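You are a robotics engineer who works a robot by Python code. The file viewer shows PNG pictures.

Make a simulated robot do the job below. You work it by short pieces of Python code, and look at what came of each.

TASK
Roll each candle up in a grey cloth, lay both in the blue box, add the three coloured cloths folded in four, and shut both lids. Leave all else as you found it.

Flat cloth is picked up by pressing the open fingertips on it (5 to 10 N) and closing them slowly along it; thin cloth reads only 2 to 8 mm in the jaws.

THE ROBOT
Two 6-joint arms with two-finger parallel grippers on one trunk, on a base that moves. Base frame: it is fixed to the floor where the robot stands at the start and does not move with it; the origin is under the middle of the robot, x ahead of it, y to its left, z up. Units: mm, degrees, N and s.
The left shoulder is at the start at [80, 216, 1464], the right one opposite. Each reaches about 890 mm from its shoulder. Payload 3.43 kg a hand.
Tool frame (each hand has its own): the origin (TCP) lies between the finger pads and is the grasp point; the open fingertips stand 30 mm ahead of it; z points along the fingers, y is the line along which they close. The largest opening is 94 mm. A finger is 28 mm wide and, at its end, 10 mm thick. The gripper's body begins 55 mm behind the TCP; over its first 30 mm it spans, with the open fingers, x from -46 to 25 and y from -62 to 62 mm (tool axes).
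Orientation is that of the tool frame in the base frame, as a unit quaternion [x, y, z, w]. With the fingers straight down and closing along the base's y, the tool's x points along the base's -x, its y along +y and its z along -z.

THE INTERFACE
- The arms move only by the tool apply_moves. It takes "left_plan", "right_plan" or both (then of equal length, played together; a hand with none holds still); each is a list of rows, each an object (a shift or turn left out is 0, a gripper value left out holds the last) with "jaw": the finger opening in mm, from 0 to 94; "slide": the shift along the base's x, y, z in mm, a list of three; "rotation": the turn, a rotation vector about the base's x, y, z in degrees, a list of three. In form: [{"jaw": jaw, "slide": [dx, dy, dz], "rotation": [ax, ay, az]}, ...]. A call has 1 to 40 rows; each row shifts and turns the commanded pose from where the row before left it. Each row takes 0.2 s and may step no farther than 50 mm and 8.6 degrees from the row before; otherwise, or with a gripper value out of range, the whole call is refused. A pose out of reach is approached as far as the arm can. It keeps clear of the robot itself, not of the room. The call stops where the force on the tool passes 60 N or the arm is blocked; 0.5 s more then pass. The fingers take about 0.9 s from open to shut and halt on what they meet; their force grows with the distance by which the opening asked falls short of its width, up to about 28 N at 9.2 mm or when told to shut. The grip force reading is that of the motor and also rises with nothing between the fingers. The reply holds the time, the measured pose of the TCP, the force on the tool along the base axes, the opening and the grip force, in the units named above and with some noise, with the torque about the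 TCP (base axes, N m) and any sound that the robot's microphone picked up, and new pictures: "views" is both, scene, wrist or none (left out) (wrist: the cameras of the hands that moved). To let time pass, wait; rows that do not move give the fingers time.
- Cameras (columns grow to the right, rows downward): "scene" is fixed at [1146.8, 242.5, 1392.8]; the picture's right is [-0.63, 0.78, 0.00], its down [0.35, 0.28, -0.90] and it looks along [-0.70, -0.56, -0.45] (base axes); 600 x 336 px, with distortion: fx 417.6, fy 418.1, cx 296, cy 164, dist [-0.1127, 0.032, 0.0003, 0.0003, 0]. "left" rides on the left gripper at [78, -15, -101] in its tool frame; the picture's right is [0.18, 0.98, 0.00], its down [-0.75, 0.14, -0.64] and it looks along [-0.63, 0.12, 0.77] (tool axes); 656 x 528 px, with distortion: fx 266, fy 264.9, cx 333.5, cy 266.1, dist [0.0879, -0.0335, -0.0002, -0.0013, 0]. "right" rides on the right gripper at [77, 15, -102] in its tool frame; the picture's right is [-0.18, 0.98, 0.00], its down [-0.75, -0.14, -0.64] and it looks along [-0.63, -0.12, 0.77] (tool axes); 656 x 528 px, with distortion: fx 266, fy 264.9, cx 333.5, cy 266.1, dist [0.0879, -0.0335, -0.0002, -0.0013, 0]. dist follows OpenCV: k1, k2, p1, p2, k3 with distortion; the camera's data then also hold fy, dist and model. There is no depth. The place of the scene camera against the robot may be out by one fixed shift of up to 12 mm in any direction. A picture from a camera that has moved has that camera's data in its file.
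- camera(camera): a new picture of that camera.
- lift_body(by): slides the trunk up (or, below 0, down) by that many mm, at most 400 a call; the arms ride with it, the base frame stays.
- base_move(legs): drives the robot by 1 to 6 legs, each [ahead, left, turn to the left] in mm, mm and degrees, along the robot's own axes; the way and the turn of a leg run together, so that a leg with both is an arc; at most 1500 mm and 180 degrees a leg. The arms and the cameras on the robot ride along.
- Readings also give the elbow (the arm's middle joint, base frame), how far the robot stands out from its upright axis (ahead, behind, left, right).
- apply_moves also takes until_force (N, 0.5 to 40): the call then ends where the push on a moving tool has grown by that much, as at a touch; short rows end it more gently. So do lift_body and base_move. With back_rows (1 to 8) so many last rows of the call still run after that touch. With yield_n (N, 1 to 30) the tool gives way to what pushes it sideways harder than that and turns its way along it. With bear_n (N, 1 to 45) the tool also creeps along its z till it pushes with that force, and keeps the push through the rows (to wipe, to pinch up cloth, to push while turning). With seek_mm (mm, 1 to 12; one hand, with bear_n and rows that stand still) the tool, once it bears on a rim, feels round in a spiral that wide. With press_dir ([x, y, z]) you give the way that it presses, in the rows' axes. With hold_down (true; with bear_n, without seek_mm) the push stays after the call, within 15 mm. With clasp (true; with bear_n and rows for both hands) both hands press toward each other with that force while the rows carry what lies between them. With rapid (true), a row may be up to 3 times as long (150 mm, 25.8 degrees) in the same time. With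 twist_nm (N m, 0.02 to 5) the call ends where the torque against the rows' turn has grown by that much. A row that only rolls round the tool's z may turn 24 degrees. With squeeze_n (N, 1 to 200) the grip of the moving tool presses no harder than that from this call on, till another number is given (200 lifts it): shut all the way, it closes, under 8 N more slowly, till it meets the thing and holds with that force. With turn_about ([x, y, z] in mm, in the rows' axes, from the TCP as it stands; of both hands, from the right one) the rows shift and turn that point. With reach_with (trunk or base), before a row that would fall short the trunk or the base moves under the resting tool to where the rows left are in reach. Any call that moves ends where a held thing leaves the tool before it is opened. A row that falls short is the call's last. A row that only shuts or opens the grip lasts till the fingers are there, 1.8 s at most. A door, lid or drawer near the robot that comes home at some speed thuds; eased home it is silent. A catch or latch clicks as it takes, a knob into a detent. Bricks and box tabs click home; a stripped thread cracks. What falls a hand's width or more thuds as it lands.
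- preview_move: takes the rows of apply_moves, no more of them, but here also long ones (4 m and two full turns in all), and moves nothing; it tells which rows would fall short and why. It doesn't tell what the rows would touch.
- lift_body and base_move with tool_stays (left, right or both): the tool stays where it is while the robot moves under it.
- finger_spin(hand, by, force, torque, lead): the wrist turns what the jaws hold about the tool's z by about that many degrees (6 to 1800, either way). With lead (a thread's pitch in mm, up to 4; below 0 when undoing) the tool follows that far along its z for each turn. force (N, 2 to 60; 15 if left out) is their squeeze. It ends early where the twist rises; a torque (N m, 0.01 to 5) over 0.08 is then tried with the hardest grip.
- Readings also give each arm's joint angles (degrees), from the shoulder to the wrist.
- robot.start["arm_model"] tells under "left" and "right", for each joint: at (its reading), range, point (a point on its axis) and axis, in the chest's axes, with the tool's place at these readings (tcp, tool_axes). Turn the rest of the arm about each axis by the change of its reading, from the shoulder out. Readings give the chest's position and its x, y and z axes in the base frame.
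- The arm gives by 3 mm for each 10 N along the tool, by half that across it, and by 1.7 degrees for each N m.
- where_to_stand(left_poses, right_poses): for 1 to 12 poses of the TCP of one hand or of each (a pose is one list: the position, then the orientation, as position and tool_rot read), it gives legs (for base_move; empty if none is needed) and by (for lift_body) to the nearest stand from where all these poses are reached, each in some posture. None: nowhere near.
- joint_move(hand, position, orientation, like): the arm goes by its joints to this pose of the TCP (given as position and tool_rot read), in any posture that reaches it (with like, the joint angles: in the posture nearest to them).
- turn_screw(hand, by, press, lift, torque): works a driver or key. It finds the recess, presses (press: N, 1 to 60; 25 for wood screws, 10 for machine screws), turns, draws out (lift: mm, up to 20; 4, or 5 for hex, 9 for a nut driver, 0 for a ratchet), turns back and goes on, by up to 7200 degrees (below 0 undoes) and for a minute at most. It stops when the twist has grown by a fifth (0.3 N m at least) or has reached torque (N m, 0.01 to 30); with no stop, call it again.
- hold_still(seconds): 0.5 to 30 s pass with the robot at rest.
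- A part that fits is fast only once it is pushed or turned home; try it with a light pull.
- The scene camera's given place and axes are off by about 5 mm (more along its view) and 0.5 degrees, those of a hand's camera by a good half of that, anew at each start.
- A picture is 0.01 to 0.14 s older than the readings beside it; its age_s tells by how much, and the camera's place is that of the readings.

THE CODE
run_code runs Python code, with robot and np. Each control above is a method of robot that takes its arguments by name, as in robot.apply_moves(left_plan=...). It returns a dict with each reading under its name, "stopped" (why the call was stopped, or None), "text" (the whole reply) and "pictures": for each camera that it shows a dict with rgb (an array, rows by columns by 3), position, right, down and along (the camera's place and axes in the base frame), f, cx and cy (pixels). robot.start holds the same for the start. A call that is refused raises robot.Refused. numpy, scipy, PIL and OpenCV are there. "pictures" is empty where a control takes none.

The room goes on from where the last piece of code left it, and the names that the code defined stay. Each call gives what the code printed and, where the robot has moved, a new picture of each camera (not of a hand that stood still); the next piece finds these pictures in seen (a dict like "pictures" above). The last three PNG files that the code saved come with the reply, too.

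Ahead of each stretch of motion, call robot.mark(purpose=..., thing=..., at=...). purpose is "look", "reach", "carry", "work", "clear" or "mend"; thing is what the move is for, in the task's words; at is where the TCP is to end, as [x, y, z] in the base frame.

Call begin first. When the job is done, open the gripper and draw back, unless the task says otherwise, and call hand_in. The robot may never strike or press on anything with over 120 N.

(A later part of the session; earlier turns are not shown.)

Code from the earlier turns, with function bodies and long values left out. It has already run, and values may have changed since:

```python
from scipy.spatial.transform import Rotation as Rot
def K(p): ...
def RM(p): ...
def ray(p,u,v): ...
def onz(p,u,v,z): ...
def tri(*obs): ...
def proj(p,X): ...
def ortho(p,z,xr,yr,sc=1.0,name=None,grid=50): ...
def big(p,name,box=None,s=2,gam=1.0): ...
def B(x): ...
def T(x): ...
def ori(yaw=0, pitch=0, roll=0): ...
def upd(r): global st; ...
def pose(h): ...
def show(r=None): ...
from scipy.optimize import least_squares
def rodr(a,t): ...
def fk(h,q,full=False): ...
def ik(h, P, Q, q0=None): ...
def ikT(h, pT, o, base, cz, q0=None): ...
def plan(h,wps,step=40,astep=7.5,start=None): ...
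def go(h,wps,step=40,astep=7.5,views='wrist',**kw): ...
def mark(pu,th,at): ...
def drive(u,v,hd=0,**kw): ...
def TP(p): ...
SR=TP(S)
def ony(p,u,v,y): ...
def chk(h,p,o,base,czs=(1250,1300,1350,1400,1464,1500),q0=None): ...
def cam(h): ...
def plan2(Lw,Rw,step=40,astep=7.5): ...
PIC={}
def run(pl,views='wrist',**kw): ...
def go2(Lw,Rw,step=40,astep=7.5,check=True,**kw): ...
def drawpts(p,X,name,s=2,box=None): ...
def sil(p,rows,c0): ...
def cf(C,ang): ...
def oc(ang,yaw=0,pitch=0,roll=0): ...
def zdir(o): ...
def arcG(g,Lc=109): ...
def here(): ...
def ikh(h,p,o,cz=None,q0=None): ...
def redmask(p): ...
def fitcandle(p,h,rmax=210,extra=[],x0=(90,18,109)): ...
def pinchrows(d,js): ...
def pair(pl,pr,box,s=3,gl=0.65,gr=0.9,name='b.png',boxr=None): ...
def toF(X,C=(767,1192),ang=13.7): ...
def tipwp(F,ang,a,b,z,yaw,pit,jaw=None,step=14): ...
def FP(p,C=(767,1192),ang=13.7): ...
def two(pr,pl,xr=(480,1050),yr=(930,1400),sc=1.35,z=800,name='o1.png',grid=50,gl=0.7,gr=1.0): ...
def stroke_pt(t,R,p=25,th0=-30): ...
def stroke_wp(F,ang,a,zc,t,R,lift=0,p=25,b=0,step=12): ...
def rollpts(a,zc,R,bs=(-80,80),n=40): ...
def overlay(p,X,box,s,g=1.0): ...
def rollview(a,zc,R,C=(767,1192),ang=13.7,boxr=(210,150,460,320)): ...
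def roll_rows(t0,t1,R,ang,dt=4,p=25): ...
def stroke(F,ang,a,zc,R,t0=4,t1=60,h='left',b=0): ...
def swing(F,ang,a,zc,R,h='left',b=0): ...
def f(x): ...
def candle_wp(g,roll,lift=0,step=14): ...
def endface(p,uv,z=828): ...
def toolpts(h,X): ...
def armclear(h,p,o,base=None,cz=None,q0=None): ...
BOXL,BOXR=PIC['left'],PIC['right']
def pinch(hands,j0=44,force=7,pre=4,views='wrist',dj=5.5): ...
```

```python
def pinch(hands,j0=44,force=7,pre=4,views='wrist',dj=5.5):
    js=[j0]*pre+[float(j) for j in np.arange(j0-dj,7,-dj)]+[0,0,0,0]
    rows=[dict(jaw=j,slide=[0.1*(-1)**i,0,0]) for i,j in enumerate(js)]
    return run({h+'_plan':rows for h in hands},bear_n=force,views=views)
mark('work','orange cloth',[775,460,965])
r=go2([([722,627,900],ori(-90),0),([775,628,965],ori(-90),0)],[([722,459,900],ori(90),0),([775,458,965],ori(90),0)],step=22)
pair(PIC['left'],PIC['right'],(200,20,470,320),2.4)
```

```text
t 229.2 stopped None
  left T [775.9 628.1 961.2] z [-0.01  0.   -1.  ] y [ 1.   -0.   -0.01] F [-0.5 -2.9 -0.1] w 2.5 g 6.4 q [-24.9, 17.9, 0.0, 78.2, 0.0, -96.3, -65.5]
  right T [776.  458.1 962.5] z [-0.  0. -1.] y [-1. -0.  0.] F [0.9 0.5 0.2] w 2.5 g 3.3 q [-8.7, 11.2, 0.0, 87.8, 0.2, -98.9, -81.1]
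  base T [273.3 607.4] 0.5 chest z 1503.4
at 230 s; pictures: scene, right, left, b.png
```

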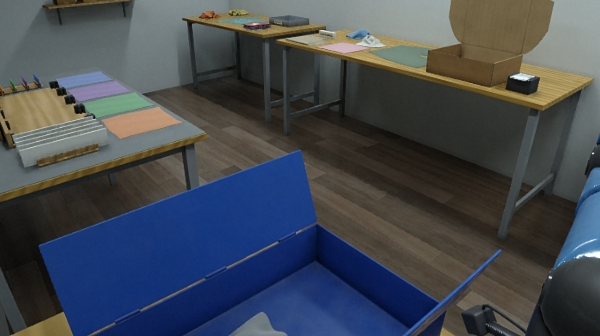

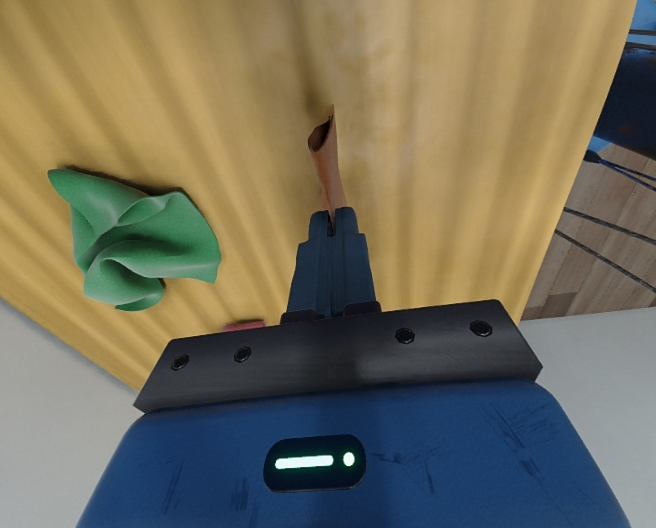

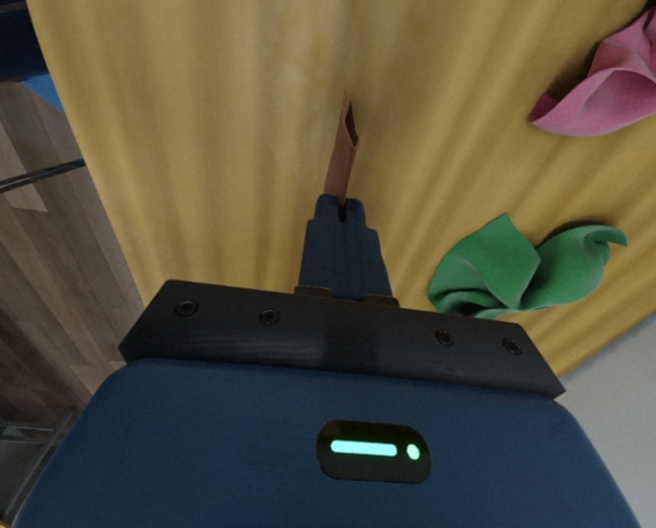

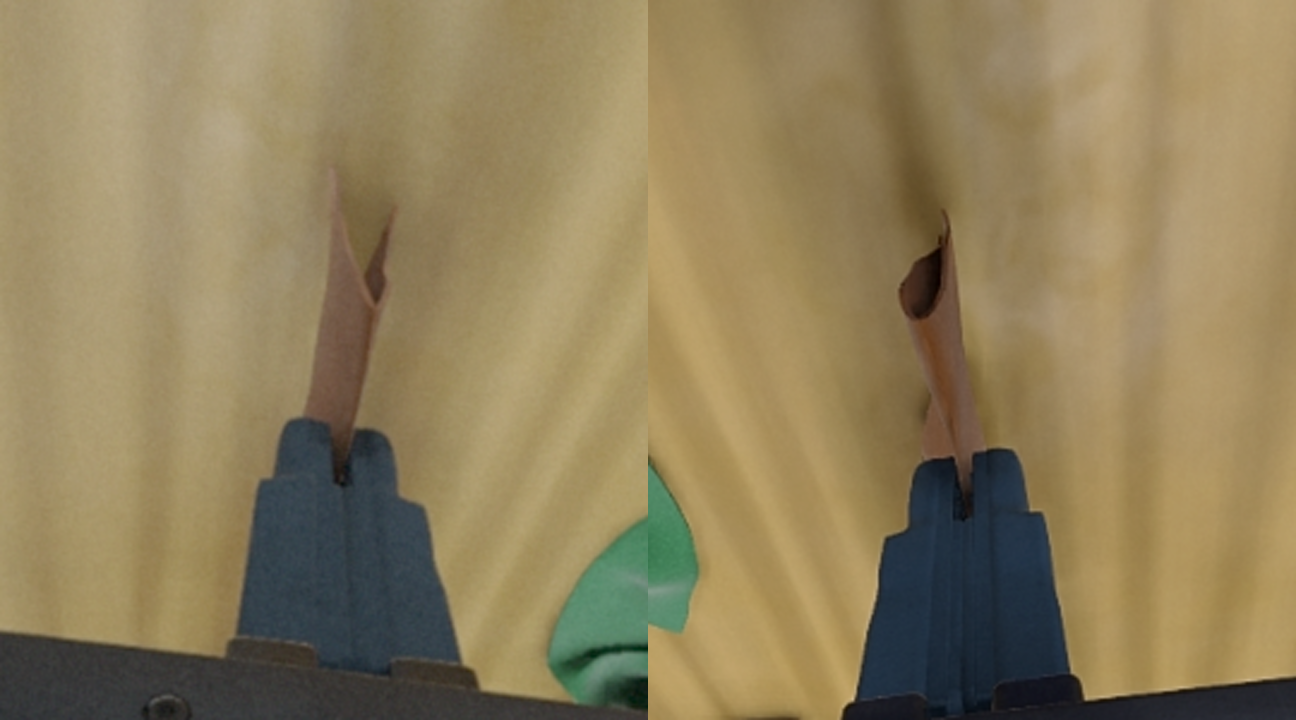

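```python
def tipT(u,v,z,o,jaw=None,step=16): return (np.array([u,v,z],float)-30*zdir(o),o,jaw,step)
lay=[(764,908,3),(738,880,12),(700,850,24),(662,827,35),(640,817,40)]
Lw=[tipT(u,628,z,ori(-90,p)) for u,z,p in lay];Rw=[tipT(u,458,z,ori(90,p)) for u,z,p in lay]
print(armclear('right',*Rw[-1][:2]))
mark('work','orange cloth',Rw[-1][0])
r=go2(Lw,Rw,astep=6)
pair(PIC['left'],PIC['right'],(130,20,540,320),1.6)
```

```text
{'err': 0.0, 'clear': 173, 'elbow': [243.0, 338.0, 1161.0], 'q': [-26.0, -26.0, 92.0, -32.0, -33.0, -42.0]}
t 234.1 stopped None
  left T [619.4 628.5 839.5] z [ 0.64 -0.   -0.77] y [ 0.77 -0.    0.64] F [-1.5 -2.   0.6] w 2.5 g 6.7 q [-55.0, -13.5, 0.0, 83.1, -41.3, -51.9, -14.2]
  right T [618.6 458.4 839.7] z [ 0.64  0.   -0.77] y [-0.77  0.   -0.64] F [1.1 1.2 2. ] w 2.5 g 4.0 q [-26.6, -26.0, 0.0, 91.6, -32.0, -32.9, -41.1]
  base T [273.2 607.4] 0.5 chest z 1503.4
at 234 s; pictures: scene, right, left, b.png
```

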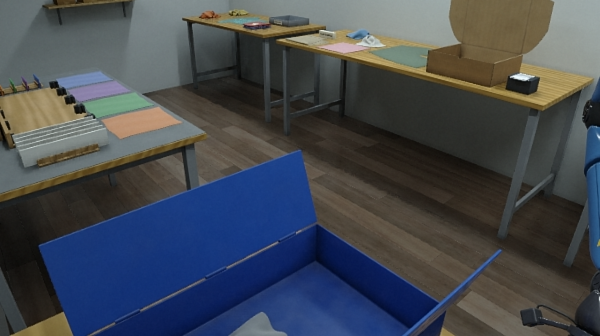

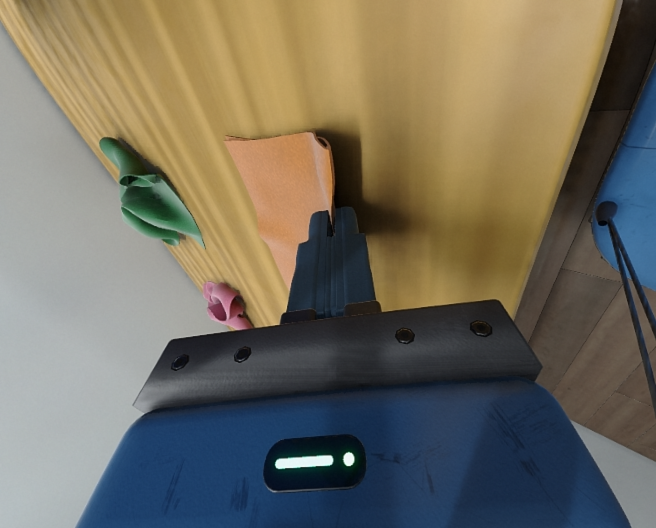

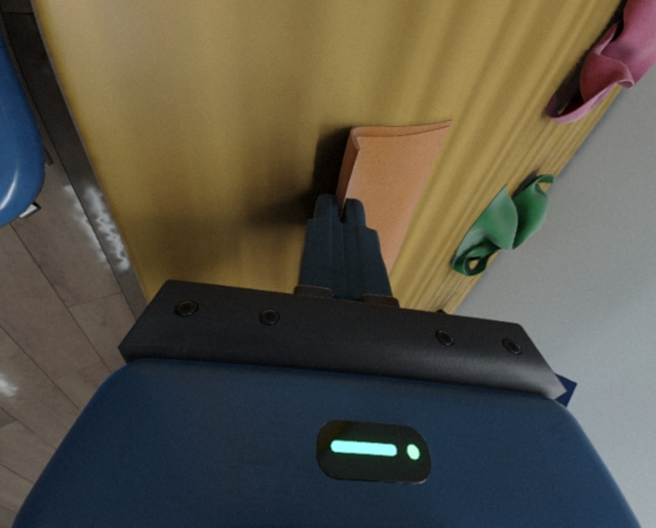

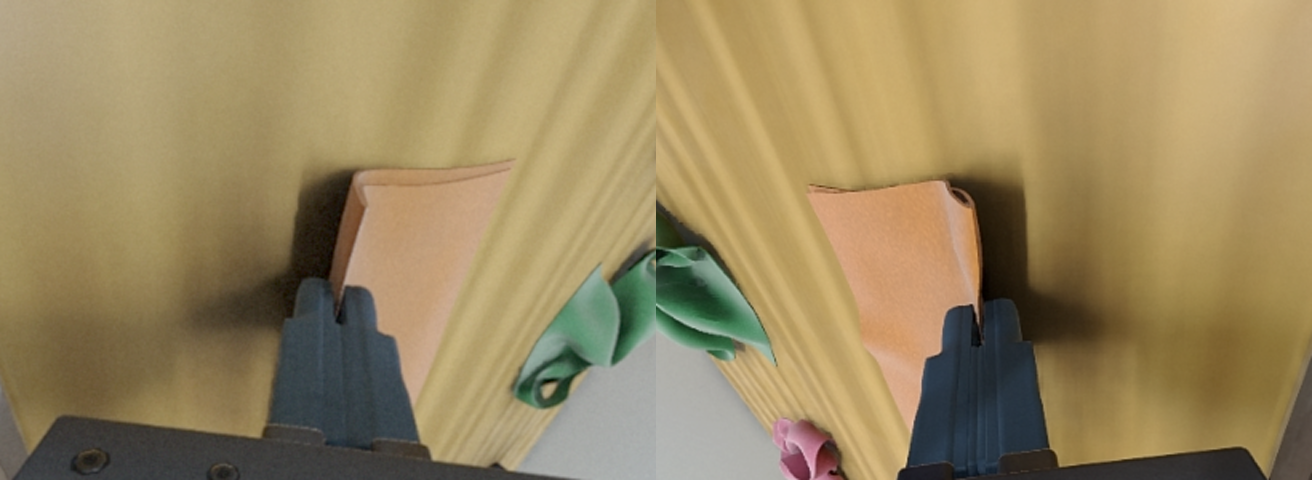

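```python
o_=ori(-90,40);pL=T(pose('left')[0]);pR=T(pose('right')[0]);zd=zdir(o_)
mark('clear','orange cloth',pR-38*zd)
Lw=[(pL+[0,0,1],None,18),(pL+[0,0,1],None,18),(pL-38*zd,None,18,13)];Rw=[(pR+[0,0,1],None,18),(pR+[0,0,1],None,18),(pR-38*zd,None,18,13)]
r=go2(Lw,Rw,views='none',check=False)
mark('reach','orange cloth',[690,544,900])
Lw=[([630,700,910],ori(-90,20,-5),60),([700,770,925],ori(-90,0,-15),94)]
Rw=[([630,490,905],ori(45,22),50),([690,544,905],ori(0,0),50)]
r=go2(Lw,Rw,astep=8)
two(PIC['right'],PIC['left'],(560,850),(380,710),2,z=803,grid=25)
```

```text
t 235.8 stopped None
  left T [594.7 629.1 868.8] z [ 0.64  0.   -0.77] y [ 0.77 -0.    0.64] F [-1.2  1.2 -0.3] w 17.6 g 0.0 q [-60.5, -17.4, 0.0, 91.9, -40.5, -59.3, -13.3]
  right T [594.8 457.5 868.7] z [ 0.64 -0.   -0.77] y [-0.77  0.01 -0.64] F [-0.3 -0.8  0.7] w 17.6 g 0.0 q [-31.5, -31.1, 0.0, 100.2, -33.1, -38.5, -37.1]
  base T [273.3 607.4] 0.5 chest z 1503.4
t 239.6 stopped None
  left T [700.2 770.2 925. ] z [-0.   -0.26 -0.97] y [ 1.    0.01 -0.  ] F [ 0.1 -0.4  0.4] w 93.8 g 0.0 q [0.0, -1.3, 0.0, 94.8, 15.2, -93.6, -89.0]
  right T [690.7 544.  904. ] z [-0. -0. -1.] y [-0.  1. -0.] F [-0.  -2.8  1.1] w 49.5 g 0.0 q [-24.2, 2.3, 0.0, 88.2, 0.0, -90.7, 24.3]
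  base T [273.3 607.4] 0.5 chest z 1503.4
at 240 s; pictures: scene, right, left, o1.png
```

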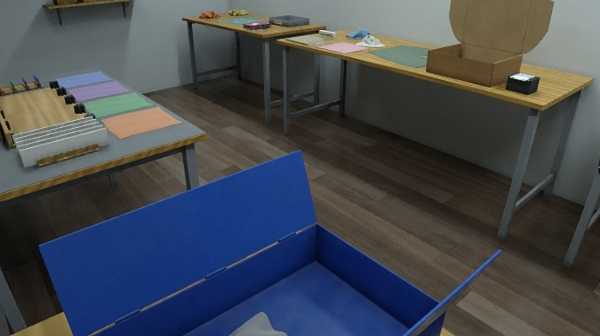

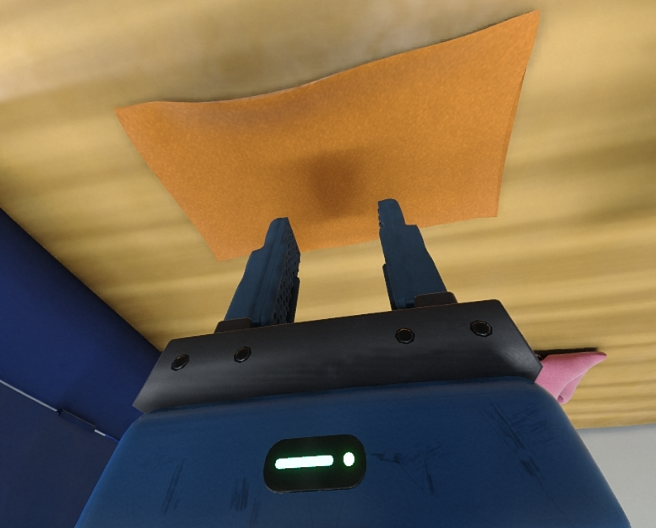

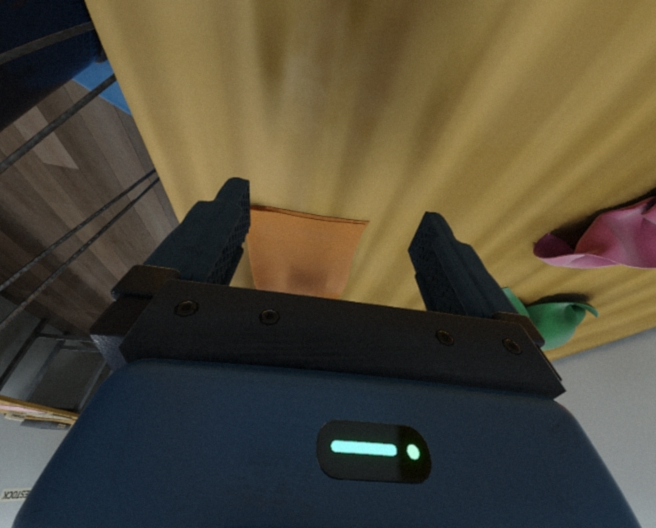

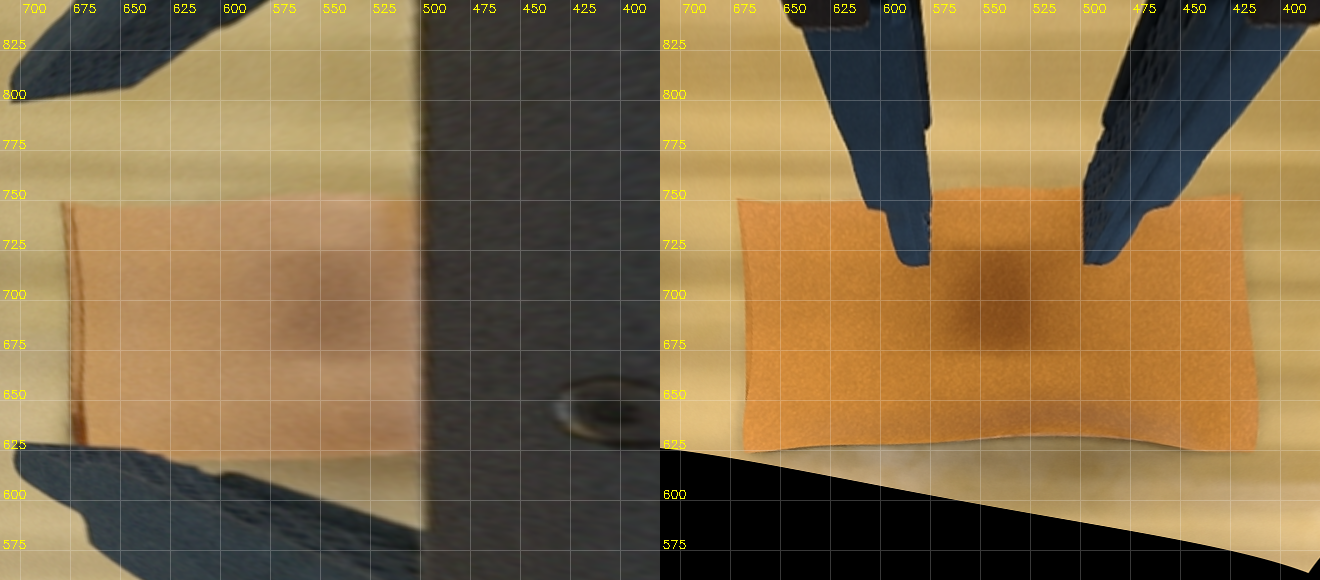

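```python
mark('reach','orange cloth',[688,544,834])
r=go2(None,[([688,544,850],ori(),None,28),([688,544,835],ori(),None,10)],views='none')
mark('work','orange cloth',[688,544,832])
r=pinch(['right'],j0=50,force=8)
PIC['left']=cam('left')
pair(PIC['left'],PIC['right'],(200,100,470,330),2.4)
```

```text
t 240.7 stopped None
  left T [700.2 770.3 924.9] z [-0.   -0.26 -0.96] y [ 1.  0. -0.] F [ 0.3 -0.4  0.3] w 93.8 g 0.1 q [0.0, -1.3, 0.0, 94.8, 15.2, -93.6, -88.9]
  right T [688.1 544.8 834.8] z [-0. -0. -1.] y [-0.  1. -0.] F [ 1.  -1.4  1.4] w 49.5 g 0.1 q [-24.5, 4.5, 0.0, 72.9, 0.0, -77.5, 24.6]
  base T [273.2 607.4] 0.5 chest z 1503.4
t 245.7 stopped None
  left T [699.6 770.3 925.3] z [-0.   -0.26 -0.97] y [ 1.    0.01 -0.  ] F [ 0.3 -0.5  0.5] w 93.8 g 0.0 q [0.0, -1.3, 0.0, 94.8, 15.2, -93.6, -88.9]
  right T [689.  545.1 832.5] z [ 0.01  0.   -1.  ] y [-0.  1.  0.] F [ 0.5 -2.4  8.3] w 10.8 g 27.8 q [-24.3, 4.6, 0.0, 72.3, 0.2, -76.4, 24.4]
  base T [273.3 607.3] 0.5 chest z 1503.4
at 246 s; pictures: scene, right, b.png
```

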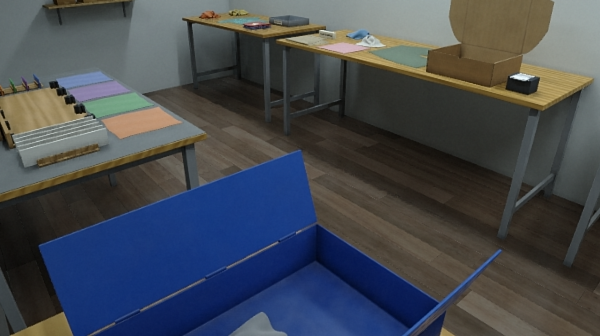

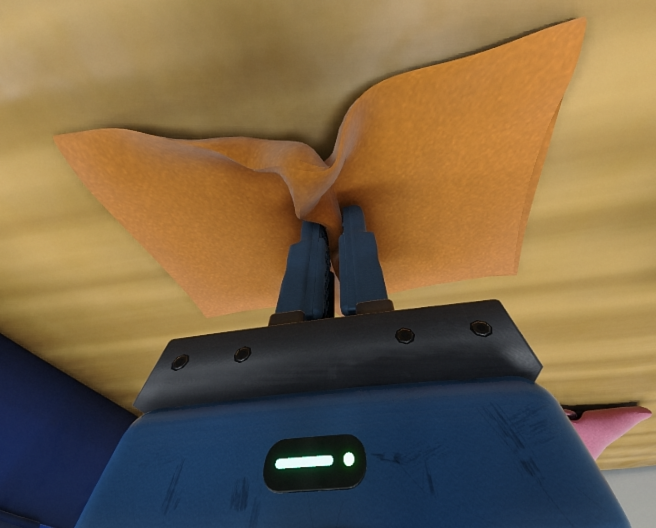

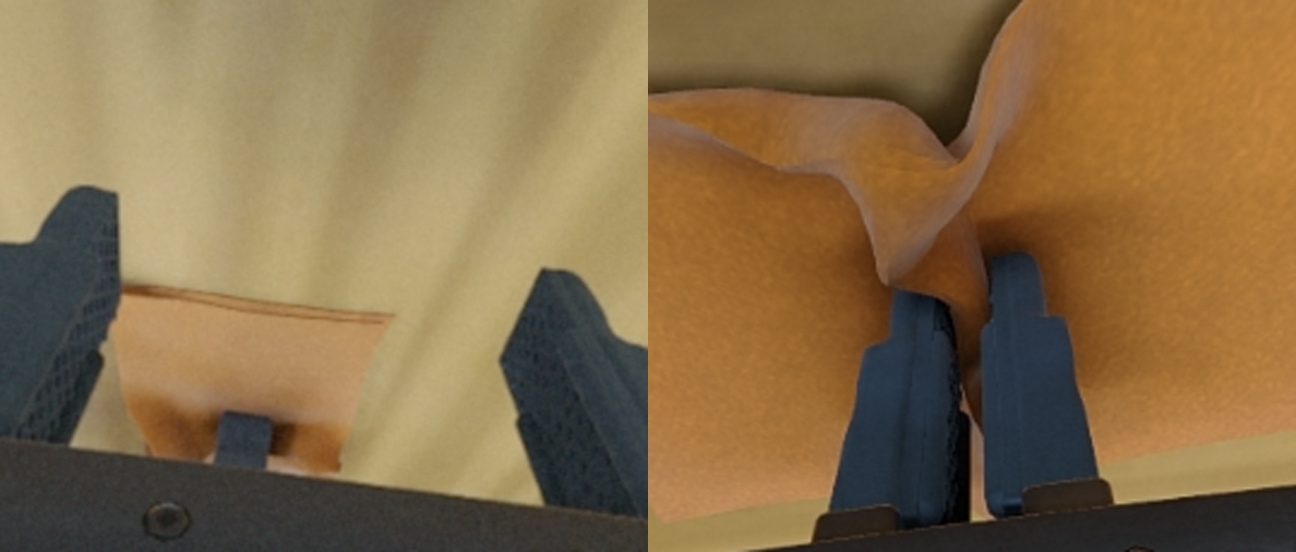

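```python
mark('work','orange cloth',[700,544,975])
r=go2(None,[([690,544,900],ori(),0),([700,544,975],ori(),0)],step=22)
PIC['left']=cam('left')
pair(PIC['left'],PIC['right'],(200,60,470,330),2.4)
```

```text
t 248.4 stopped None
  left T [700.3 770.2 925. ] z [-0.   -0.26 -0.97] y [ 1.    0.01 -0.  ] F [0.4 0.3 1.5] w 93.8 g 0.0 q [0.0, -1.3, 0.0, 94.8, 15.2, -93.6, -88.9]
  right T [698.4 543.1 972.6] z [-0.   -0.01 -1.  ] y [ 0.01  1.   -0.01] F [ 0.9 -0.9  0.3] w 9.9 g 26.9 q [-23.8, 3.5, 0.0, 99.3, -0.3, -103.0, 24.3]
  base T [273.3 607.4] 0.5 chest z 1503.4
at 250 s; pictures: scene, right, b.png
```

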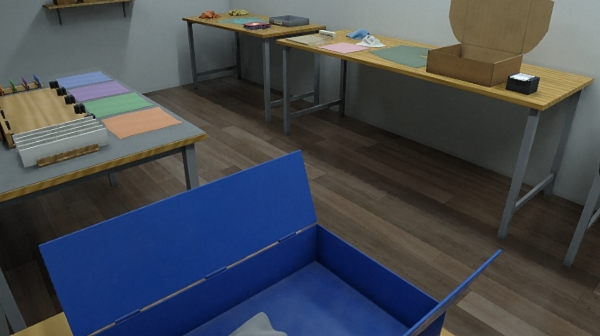

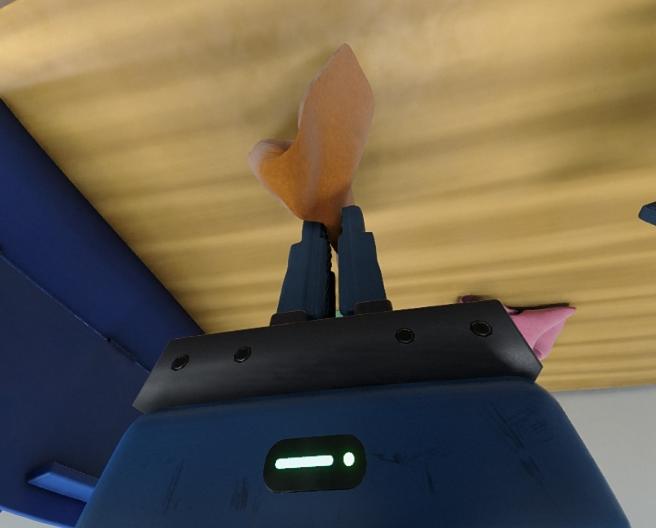

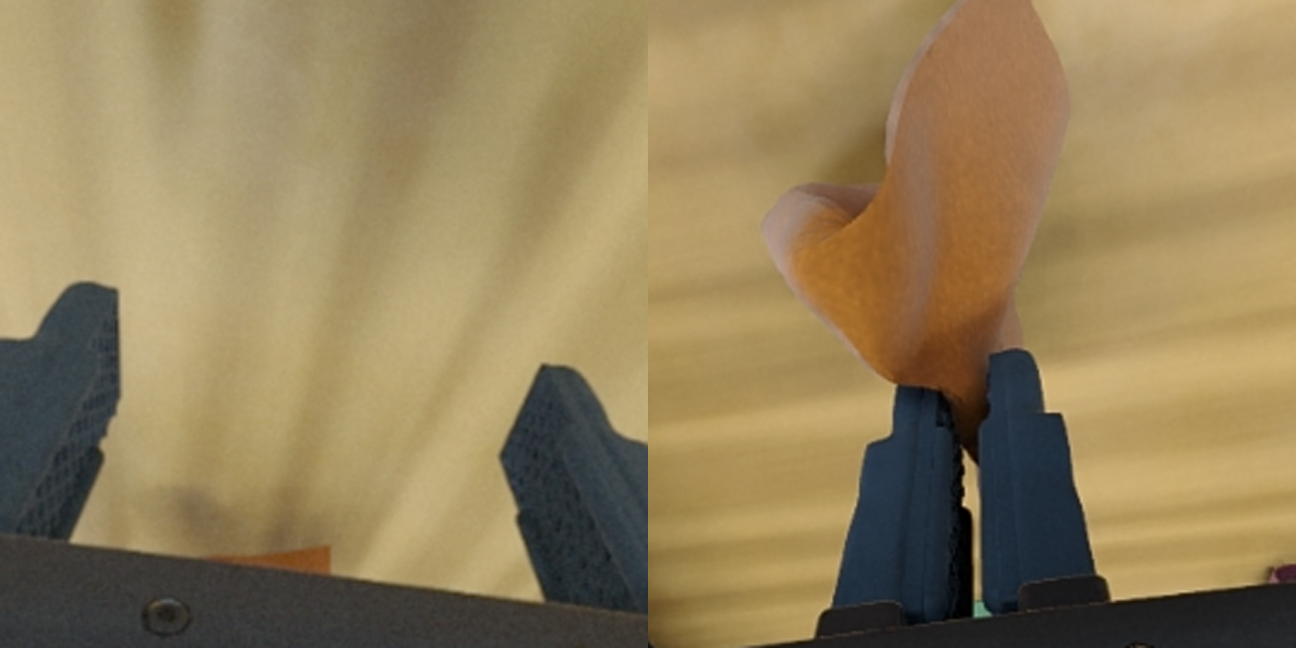

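```python
for u,z,p in((573,1062,8),(573,1055,6),(573,1070,10)): print(ikh('right',[u,544,z],ori(0,p)))
bs=(200,390,0)
for P_,o_ in(([500,327,1060],ori(0,8)),([505,190,1060],ori(0,8)),([640,100,1060],ori(0,7)),([725,30,1000],ori(0,0)),([725,130,845],ori(0,0,-30)),([725,100,845],ori(0,0,30))): print(armclear('right',P_,o_,bs))
```

```text
(array([ -38.1,  -14.2,    0. ,  133.2,   -5.4, -112.7,   36.3]), 0.0)
(array([ -37.1,  -13.7,    0. ,  131.6,   -4. , -113.1,   35.9]), 0.0)
(array([ -39.2,  -14.6,    0. ,  134.9,   -6.9, -112.4,   36.6]), 0.0)
{'err': 0.0, 'clear': 189, 'elbow': [240.0, 143.0, 1143.0], 'q': [-38.0, -14.0, 133.0, -5.0, -112.0, 36.0]}
{'err': 0.0, 'clear': 229, 'elbow': [177.0, 166.0, 1154.0], 'q': [-4.0, -22.0, 139.0, -1.0, -108.0, 4.0]}
{'err': 0.0, 'clear': 237, 'elbow': [326.0, 164.0, 1142.0], 'q': [12.0, 2.0, 117.0, 2.0, -112.0, -12.0]}
{'err': 0.0, 'clear': 146, 'elbow': [422.0, 128.0, 1172.0], 'q': [18.0, 18.0, 84.0, 0.0, -103.0, -18.0]}
{'err': 0.0, 'clear': 95, 'elbow': [451.0, 197.0, 1183.0], 'q': [-7.0, 22.0, 44.0, -31.0, -74.0, 18.0]}
{'err': 0.0, 'clear': 88, 'elbow': [490.0, 91.0, 1218.0], 'q': [22.0, 32.0, 26.0, 29.0, -73.0, -34.0]}
at 250 s; pictures: none, as the robot has not moved
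```

```python
mark('carry','orange cloth',[725,117,845])
r=go2(None,[([573,544,1060],ori(0,8),0)],step=25,views='none')
r=drive(200,385)
pR=T(pose('right')[0])
r=go2(None,[([510,200,1060],ori(0,8),0),([620,110,1062],ori(0,7),0),([720,70,1050],ori(0,2),0)],step=30,views='both')
big(PIC['scene'],'b.png',(200,120,520,336),3.5,0.8)
```

```text
t 251.5 stopped None
  left T [700.  770.1 925.1] z [-0.   -0.26 -0.97] y [ 1.    0.01 -0.  ] F [-0.2 -0.1  1.9] w 93.8 g 0.1 q [0.0, -1.3, 0.0, 94.8, 15.2, -93.6, -88.9]
  right T [ 572.7  544.1 1060.3] z [ 0.13 -0.   -0.99] y [-0.  1. -0.] F [ 2.1 -0.6 -0.6] w 9.9 g 27.2 q [-38.4, -13.8, 0.0, 132.7, -5.1, -112.9, 36.3]
  base T [273.2 607.3] 0.5 chest z 1503.4
t 254.3 stopped None
  left T [629.8 550.9 924.2] z [-0.01 -0.26 -0.96] y [ 1.   -0.01 -0.  ] F [ 0.1 -0.3  1.3] w 93.8 g 0.1 q [0.0, -1.3, 0.0, 94.8, 15.2, -93.6, -88.9]
  right T [ 500.1  327.  1059.9] z [ 0.13 -0.   -0.99] y [ 0.01  1.   -0.  ] F [-0.2 -3.   0.1] w 9.8 g 27.3 q [-38.4, -13.8, 0.0, 132.7, -5.2, -112.7, 36.3]
  base T [198.5 391.9] -0.7 chest z 1503.4
t 259.2 stopped None
  left T [629.2 548.3 924.8] z [-0.01 -0.26 -0.97] y [ 1.   -0.01 -0.  ] F [-0.9 -0.2  0.3] w 93.8 g 0.0 q [0.0, -1.3, 0.0, 94.8, 15.2, -93.6, -88.9]
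  right T [ 719.4   68.  1050.7] z [ 0.04 -0.   -1.  ] y [ 0.  1. -0.] F [ 0.3 -0.4  1.2] w 9.8 g 27.4 q [13.2, 16.6, 0.0, 96.3, 0.4, -110.8, -13.3]
  base T [199.7 390.3] -0.5 chest z 1503.4
at 260 s; pictures: scene, right, left, b.png
```

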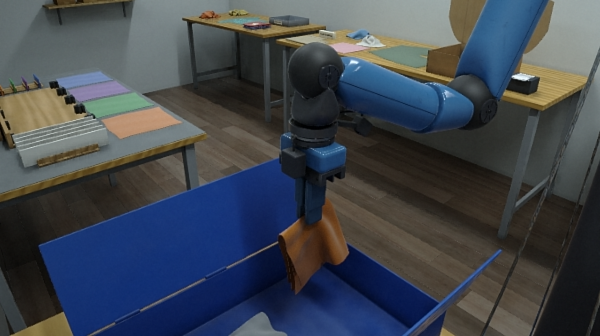

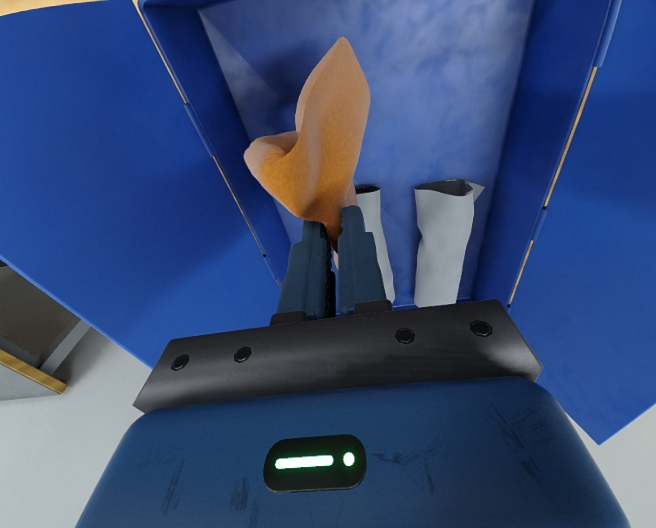

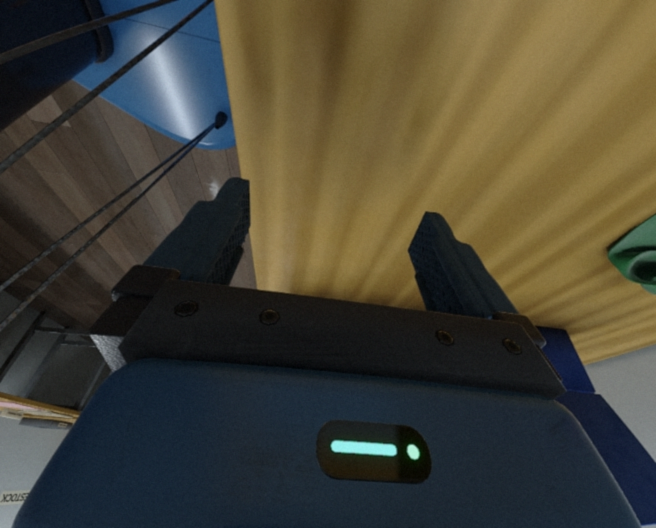

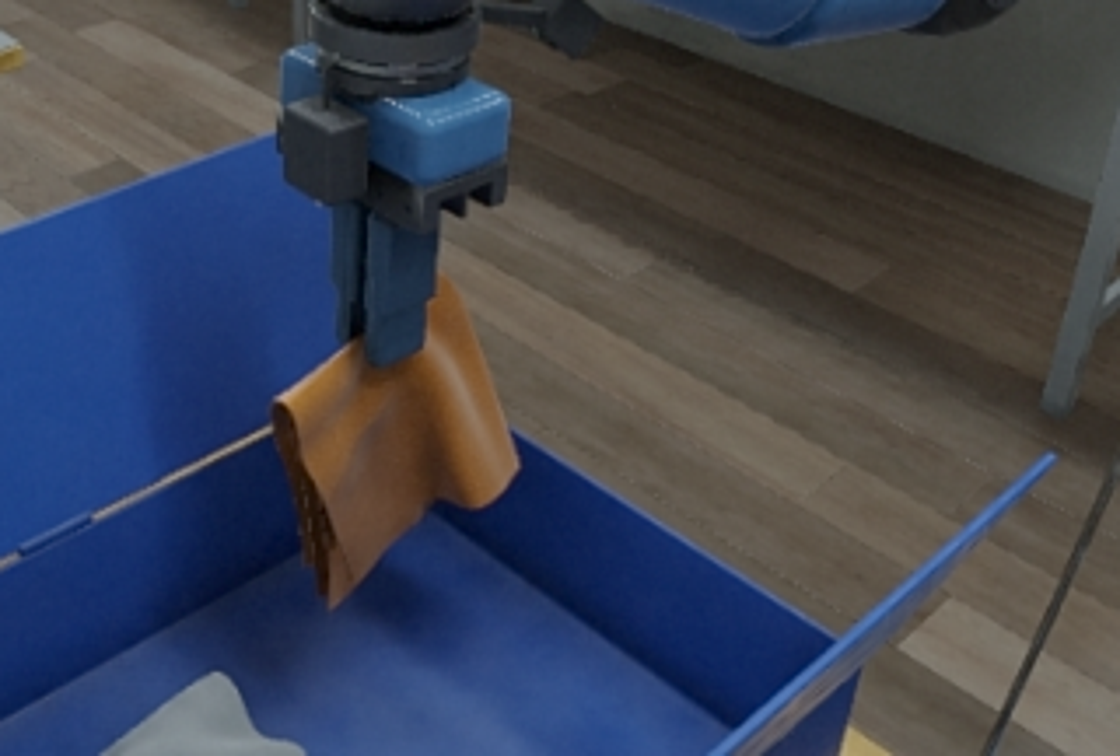

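```python
lay=[(14,950,0,30),(18,918,-2,16),(44,886,-10,16),(80,853,-20,16),(112,830,-28,16),(128,822,-30,12)]
Rw=[tipT(720,v,z,ori(0,0,ro),0,sp) for v,z,ro,sp in lay]
mark('carry','orange cloth',Rw[-1][0])
r=go2(None,Rw,astep=6,views='both')
big(PIC['scene'],'b.png',(160,180,480,336),3.5,0.7)
```

```text
t 264.0 stopped None
  left T [629.  548.5 924.9] z [-0.01 -0.26 -0.97] y [ 1.   -0.01 -0.  ] F [-1.5 -0.3  0.4] w 93.8 g 0.0 q [0.0, -1.3, 0.0, 94.8, 15.2, -93.6, -88.9]
  right T [719.9 142.3 848.2] z [-0.   -0.49 -0.87] y [ 0.    0.87 -0.49] F [ 0.7 -0.8  1.7] w 9.6 g 26.9 q [-9.5, 21.3, 0.0, 46.8, -30.3, -75.4, 18.7]
  base T [199.7 390.3] -0.5 chest z 1503.4
at 264 s; pictures: scene, right, b.png
```

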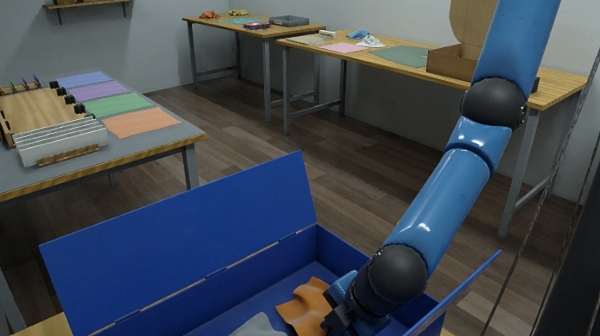

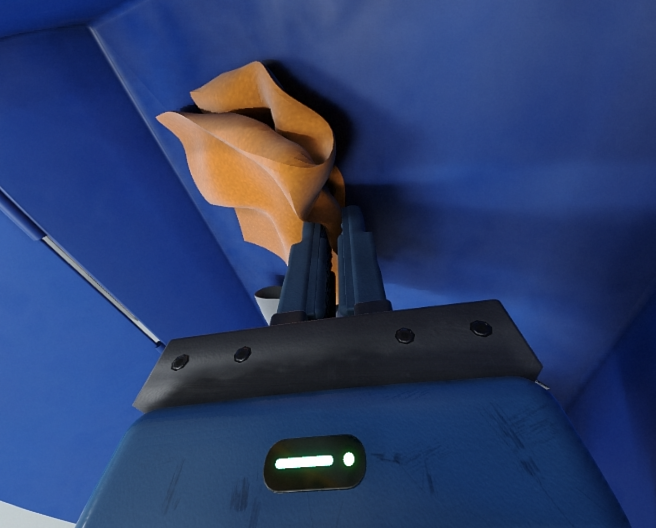

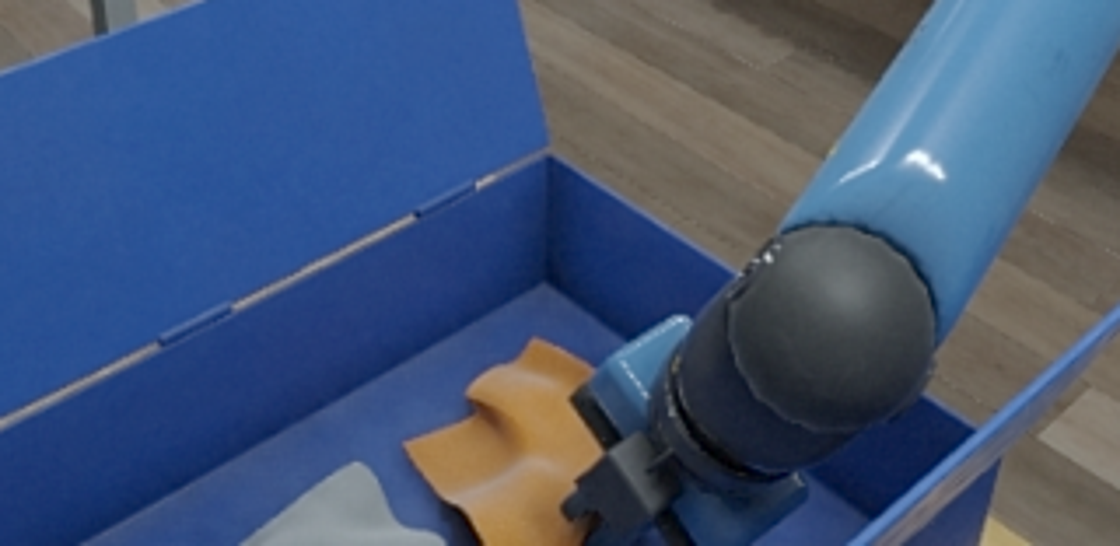

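```python
mark('clear','orange cloth',[720,80,955])
Rw=[tipT(720,129,824,ori(0,0,-29),26),tipT(720,130,825,ori(0,0,-28),28),tipT(720,143,848,ori(0,0,-21),28,12),tipT(720,135,885,ori(0,0,-10),28,20),tipT(730,80,925,ori(0,0,0),28,28)]
r=go2(None,Rw,astep=6,views='both')
big(PIC['scene'],'b.png',(200,220,420,336),5,0.7)
ortho(PIC['right'],812,(600,850),(-50,200),3,'o1.png',25)
```

```text
t 266.7 stopped None
  left T [628.9 548.4 924.9] z [-0.01 -0.26 -0.97] y [ 1.   -0.01 -0.  ] F [-1.4 -0.3  0.5] w 93.8 g 0.0 q [0.0, -1.3, 0.0, 94.8, 15.2, -93.6, -88.9]
  right T [730.1  80.4 954.5] z [ 0. -0. -1.] y [-0.01  1.   -0.  ] F [ 0.  -1.2  2.2] w 27.6 g 0.1 q [11.1, 16.9, 0.0, 78.4, -0.2, -95.0, -12.0]
  base T [199.7 390.3] -0.5 chest z 1503.4
at 267 s; pictures: scene, right, b.png, o1.png
```

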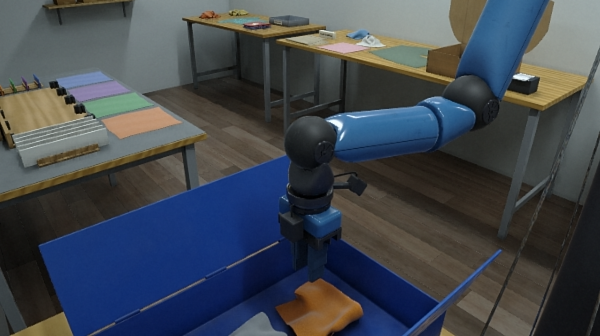

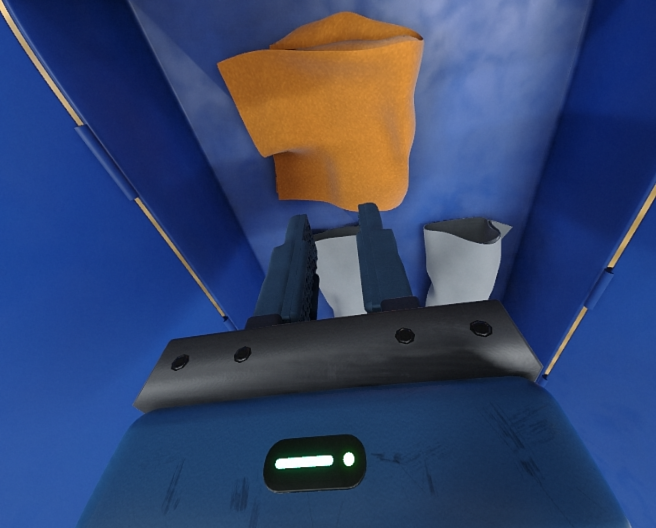

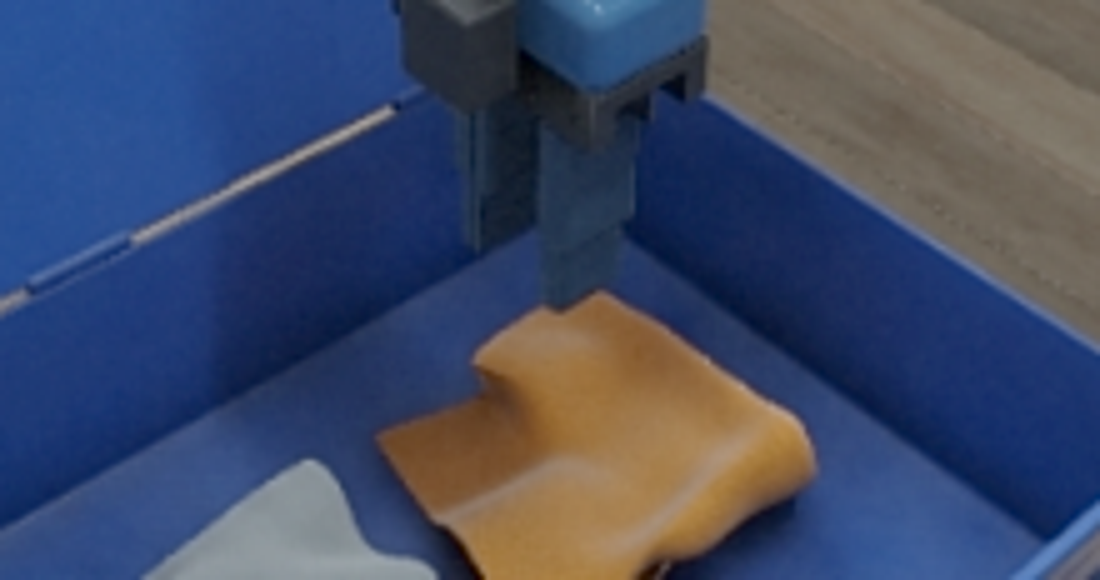

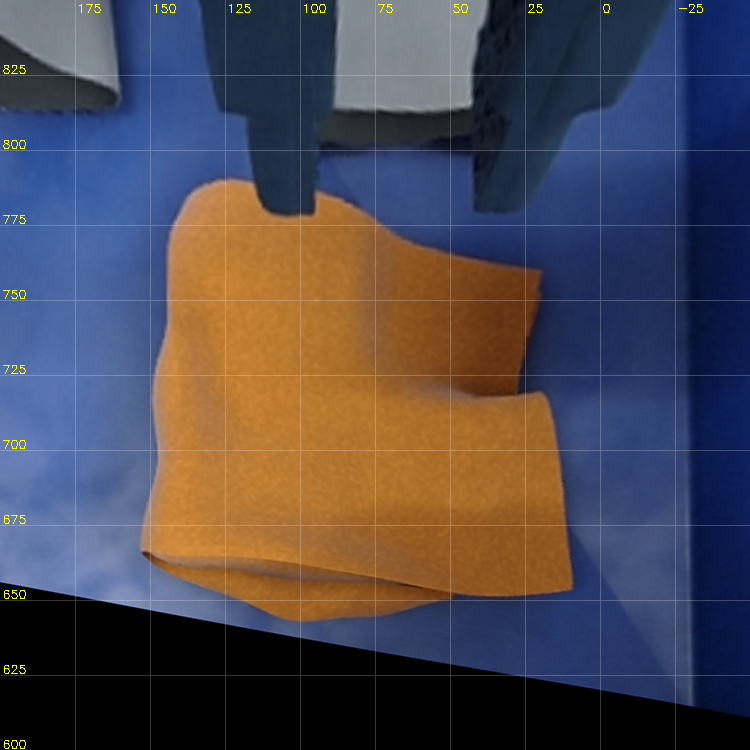

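```python
print('R lid near tip',tri((BOXL,0.5,372),(BOXR,655,132)))
kn=[((599,-37,898),(317,224.5)),((602,-34,803),(315.5,261)),((599,324,1045),(500.5,250.5)),((1072,-88,1046),(40,246)),((599,-88,1046),(300.5,150.5))]
def adj(p,x):
    q=dict(p);Rr_=Rot.from_rotvec(x[3:],degrees=True);q['position']=p['position']+x[:3]
    for k in('right','down','along'): q[k]=Rr_.apply(p[k])
    return q
def f(x): return np.r_[np.concatenate([proj(adj(SR,x),X)[0]-uv for X,uv in kn]),x[:3]/8,x[3:]/0.5]
xs=least_squares(f,np.zeros(6));XS=xs.x;print(XS.round(2),xs.fun[:10].round(1))
def scam(): return adj(cam('scene'),XS)
ps=adj(PIC['scene'],XS);pr=PIC['right']
for n,a,b in(('A',(218,62),(320.4,278.4)),('B',(423,39),(362,309)),('wave',(265,156),(295.6,291.6)),('far right',(279,199),(275.4,307.6))): print(n,tri((pr,*a),(ps,*b)))
```

```text
R lid near tip (array([ 663.7,  -75.7, 1042.2]), [34.4, 34.4])
[ 7.26  9.79  0.77  0.02 -0.58 -0.3 ] [-0.4 -0.4  0.3  0.6  0.3  0.3 -0.1 -0.3 -0.2 -0. ]
A (array([649.8,  22.2, 826.3]), [6.9, 6.9])
B (array([662.3, 147. , 845. ]), [2.7, 2.7])
wave (array([712.4,  28.6, 832.2]), [1.7, 1.7])
far right (array([756.7,  23.2, 816.1]), [1.9, 1.9])
at 267 s; pictures: none, as the robot has not moved
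```

```python
mark('work','orange cloth',[672,84,840])
r=go2(None,[([680,84,895],ori(),94,25),([672,84,852],ori(),94,15)],views='none')
r=run({'right_plan':[{}]*7},bear_n=12,views='wrist')
r=go2(None,[([685,84,895],ori(),94,20),([740,86,910],ori(),94,25)],views='both')
big(PIC['scene'],'b.png',(200,220,420,336),5,0.7)
```

```text
t 268.5 stopped None
  left T [628.9 548.3 925. ] z [-0.   -0.26 -0.96] y [ 1. -0. -0.] F [-1.5 -0.2  0.4] w 93.8 g 0.0 q [0.0, -1.3, 0.0, 94.8, 15.2, -93.6, -88.9]
  right T [671.8  83.6 851.6] z [-0.01  0.   -1.  ] y [0. 1. 0.] F [-0.4 -1.4  1.8] w 93.5 g 0.0 q [12.4, 10.1, 0.0, 69.0, 0.0, -79.4, -12.8]
  base T [199.8 390.3] -0.5 chest z 1503.4
t 270.3 stopped None
  left T [628.2 548.6 925.2] z [-0.01 -0.26 -0.96] y [ 1.   -0.01 -0.  ] F [-1.2 -0.6  0.6] w 93.8 g 0.0 q [0.0, -1.3, 0.0, 94.8, 15.2, -93.6, -89.0]
  right T [671.7  84.1 838.6] z [-0.    0.01 -1.  ] y [0.   1.   0.01] F [ 1.4 -2.   6.4] w 93.5 g 0.0 q [12.5, 11.0, 0.0, 65.2, 0.3, -76.4, -13.0]
  base T [199.7 390.3] -0.5 chest z 1503.5
t 272.5 stopped None
  left T [629.  548.3 924.9] z [-0.01 -0.26 -0.97] y [ 1.   -0.01 -0.  ] F [-1.2 -0.5  0.5] w 93.8 g 0.0 q [0.0, -1.3, 0.0, 94.8, 15.2, -93.6, -88.9]
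  right T [740.1  86.1 906.4] z [-0.   -0.01 -1.  ] y [ 0.    1.   -0.01] F [-0.  -0.8  0. ] w 93.5 g 0.1 q [10.0, 19.6, 0.0, 65.7, -0.6, -85.3, -10.3]
  base T [199.7 390.3] -0.5 chest z 1503.4
at 273 s; pictures: scene, right, b.png
```

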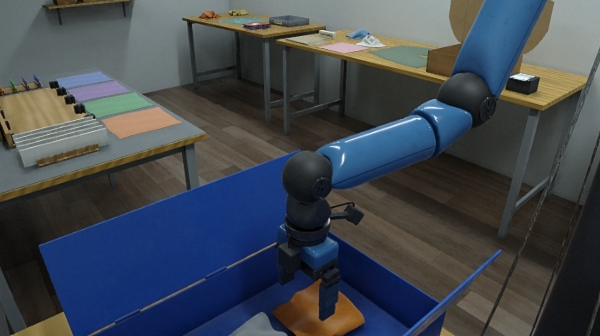

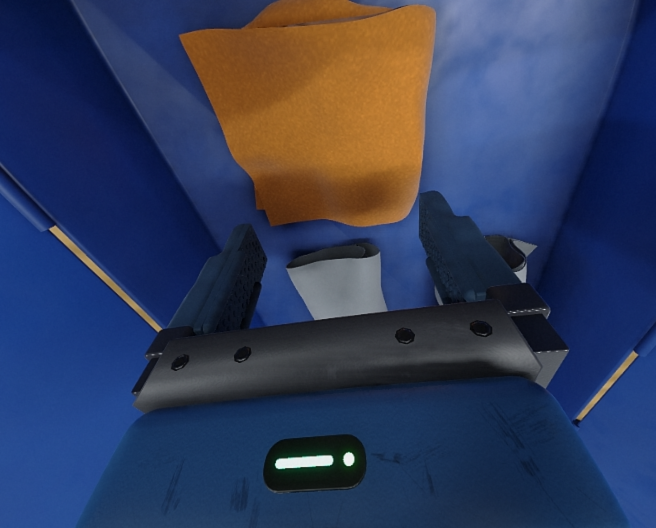

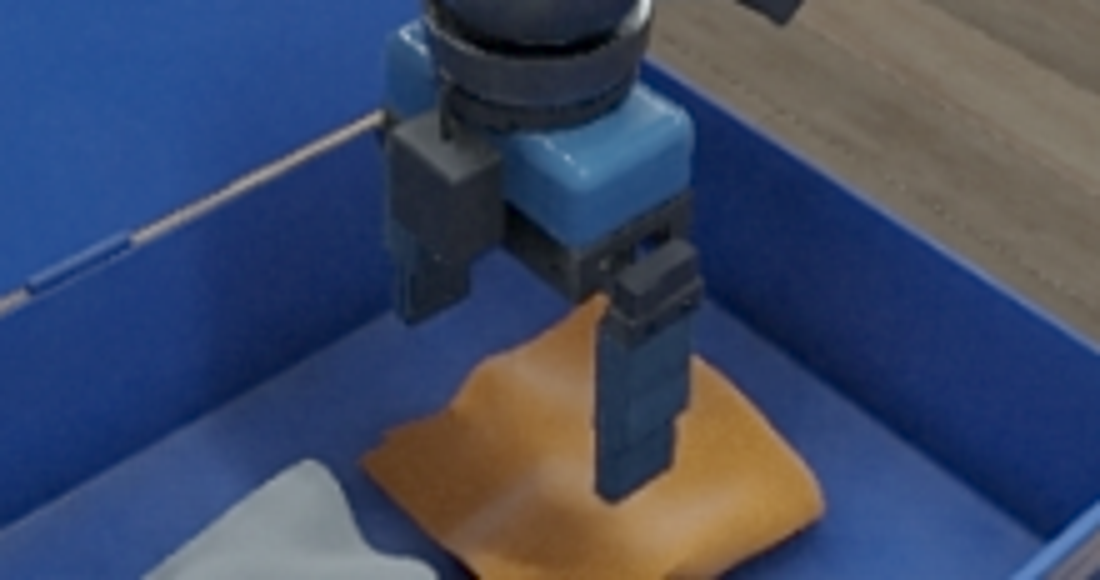

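```python
mark('work','orange cloth',[750,86,839])
r=go2(None,[([750,86,846],ori(),94,18)],views='none')
r=run({'right_plan':[{}]*6},bear_n=12,views='none')
mark('clear','orange cloth',[730,100,980])
r=go2(None,[([750,86,890],ori(),94,20),([735,100,985],ori(),94,35)],views='both')
big(PIC['scene'],'b.png',(200,220,420,336),5,0.7)
ortho(PIC['right'],815,(620,850),(-50,200),3,'o1.png',25)
```

```text
t 273.8 stopped None
  left T [629.1 548.3 924.8] z [-0.01 -0.26 -0.97] y [ 1.   -0.01 -0.  ] F [-1.1 -0.6  0.6] w 93.8 g 0.0 q [0.0, -1.3, 0.0, 94.8, 15.2, -93.6, -88.9]
  right T [750.2  85.1 845.9] z [-0.01  0.   -1.  ] y [0. 1. 0.] F [-1.3 -0.6  0.7] w 93.5 g 0.1 q [10.2, 26.8, 0.0, 42.9, 0.1, -69.9, -10.6]
  base T [199.8 390.3] -0.5 chest z 1503.4
t 275.2 stopped None
  left T [627.7 548.6 925.3] z [-0.01 -0.26 -0.96] y [ 1.   -0.01 -0.  ] F [-1.4 -0.8  0.6] w 93.8 g 0.1 q [0.0, -1.3, 0.0, 94.7, 15.2, -93.6, -89.0]
  right T [750.   85.3 838.2] z [-0.    0.01 -1.  ] y [0.   1.   0.01] F [-2.2 -2.2 13.9] w 93.5 g 0.0 q [10.3, 28.7, 0.0, 37.7, 0.4, -66.9, -10.8]
  base T [199.7 390.3] -0.5 chest z 1503.5
t 277.1 stopped None
  left T [629.2 548.2 924.9] z [-0.01 -0.26 -0.97] y [ 1.   -0.01 -0.  ] F [-1.4  0.   1. ] w 93.8 g 0.2 q [0.0, -1.3, 0.0, 94.8, 15.2, -93.6, -88.9]
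  right T [734.7 100.1 980.4] z [ 0.   -0.01 -1.  ] y [-0.01  1.   -0.01] F [ 0.2 -1.2  2. ] w 93.5 g 0.0 q [8.5, 17.1, 0.0, 82.8, -0.3, -99.6, -9.4]
  base T [199.7 390.3] -0.5 chest z 1503.4
at 277 s; pictures: scene, right, b.png, o1.png
```

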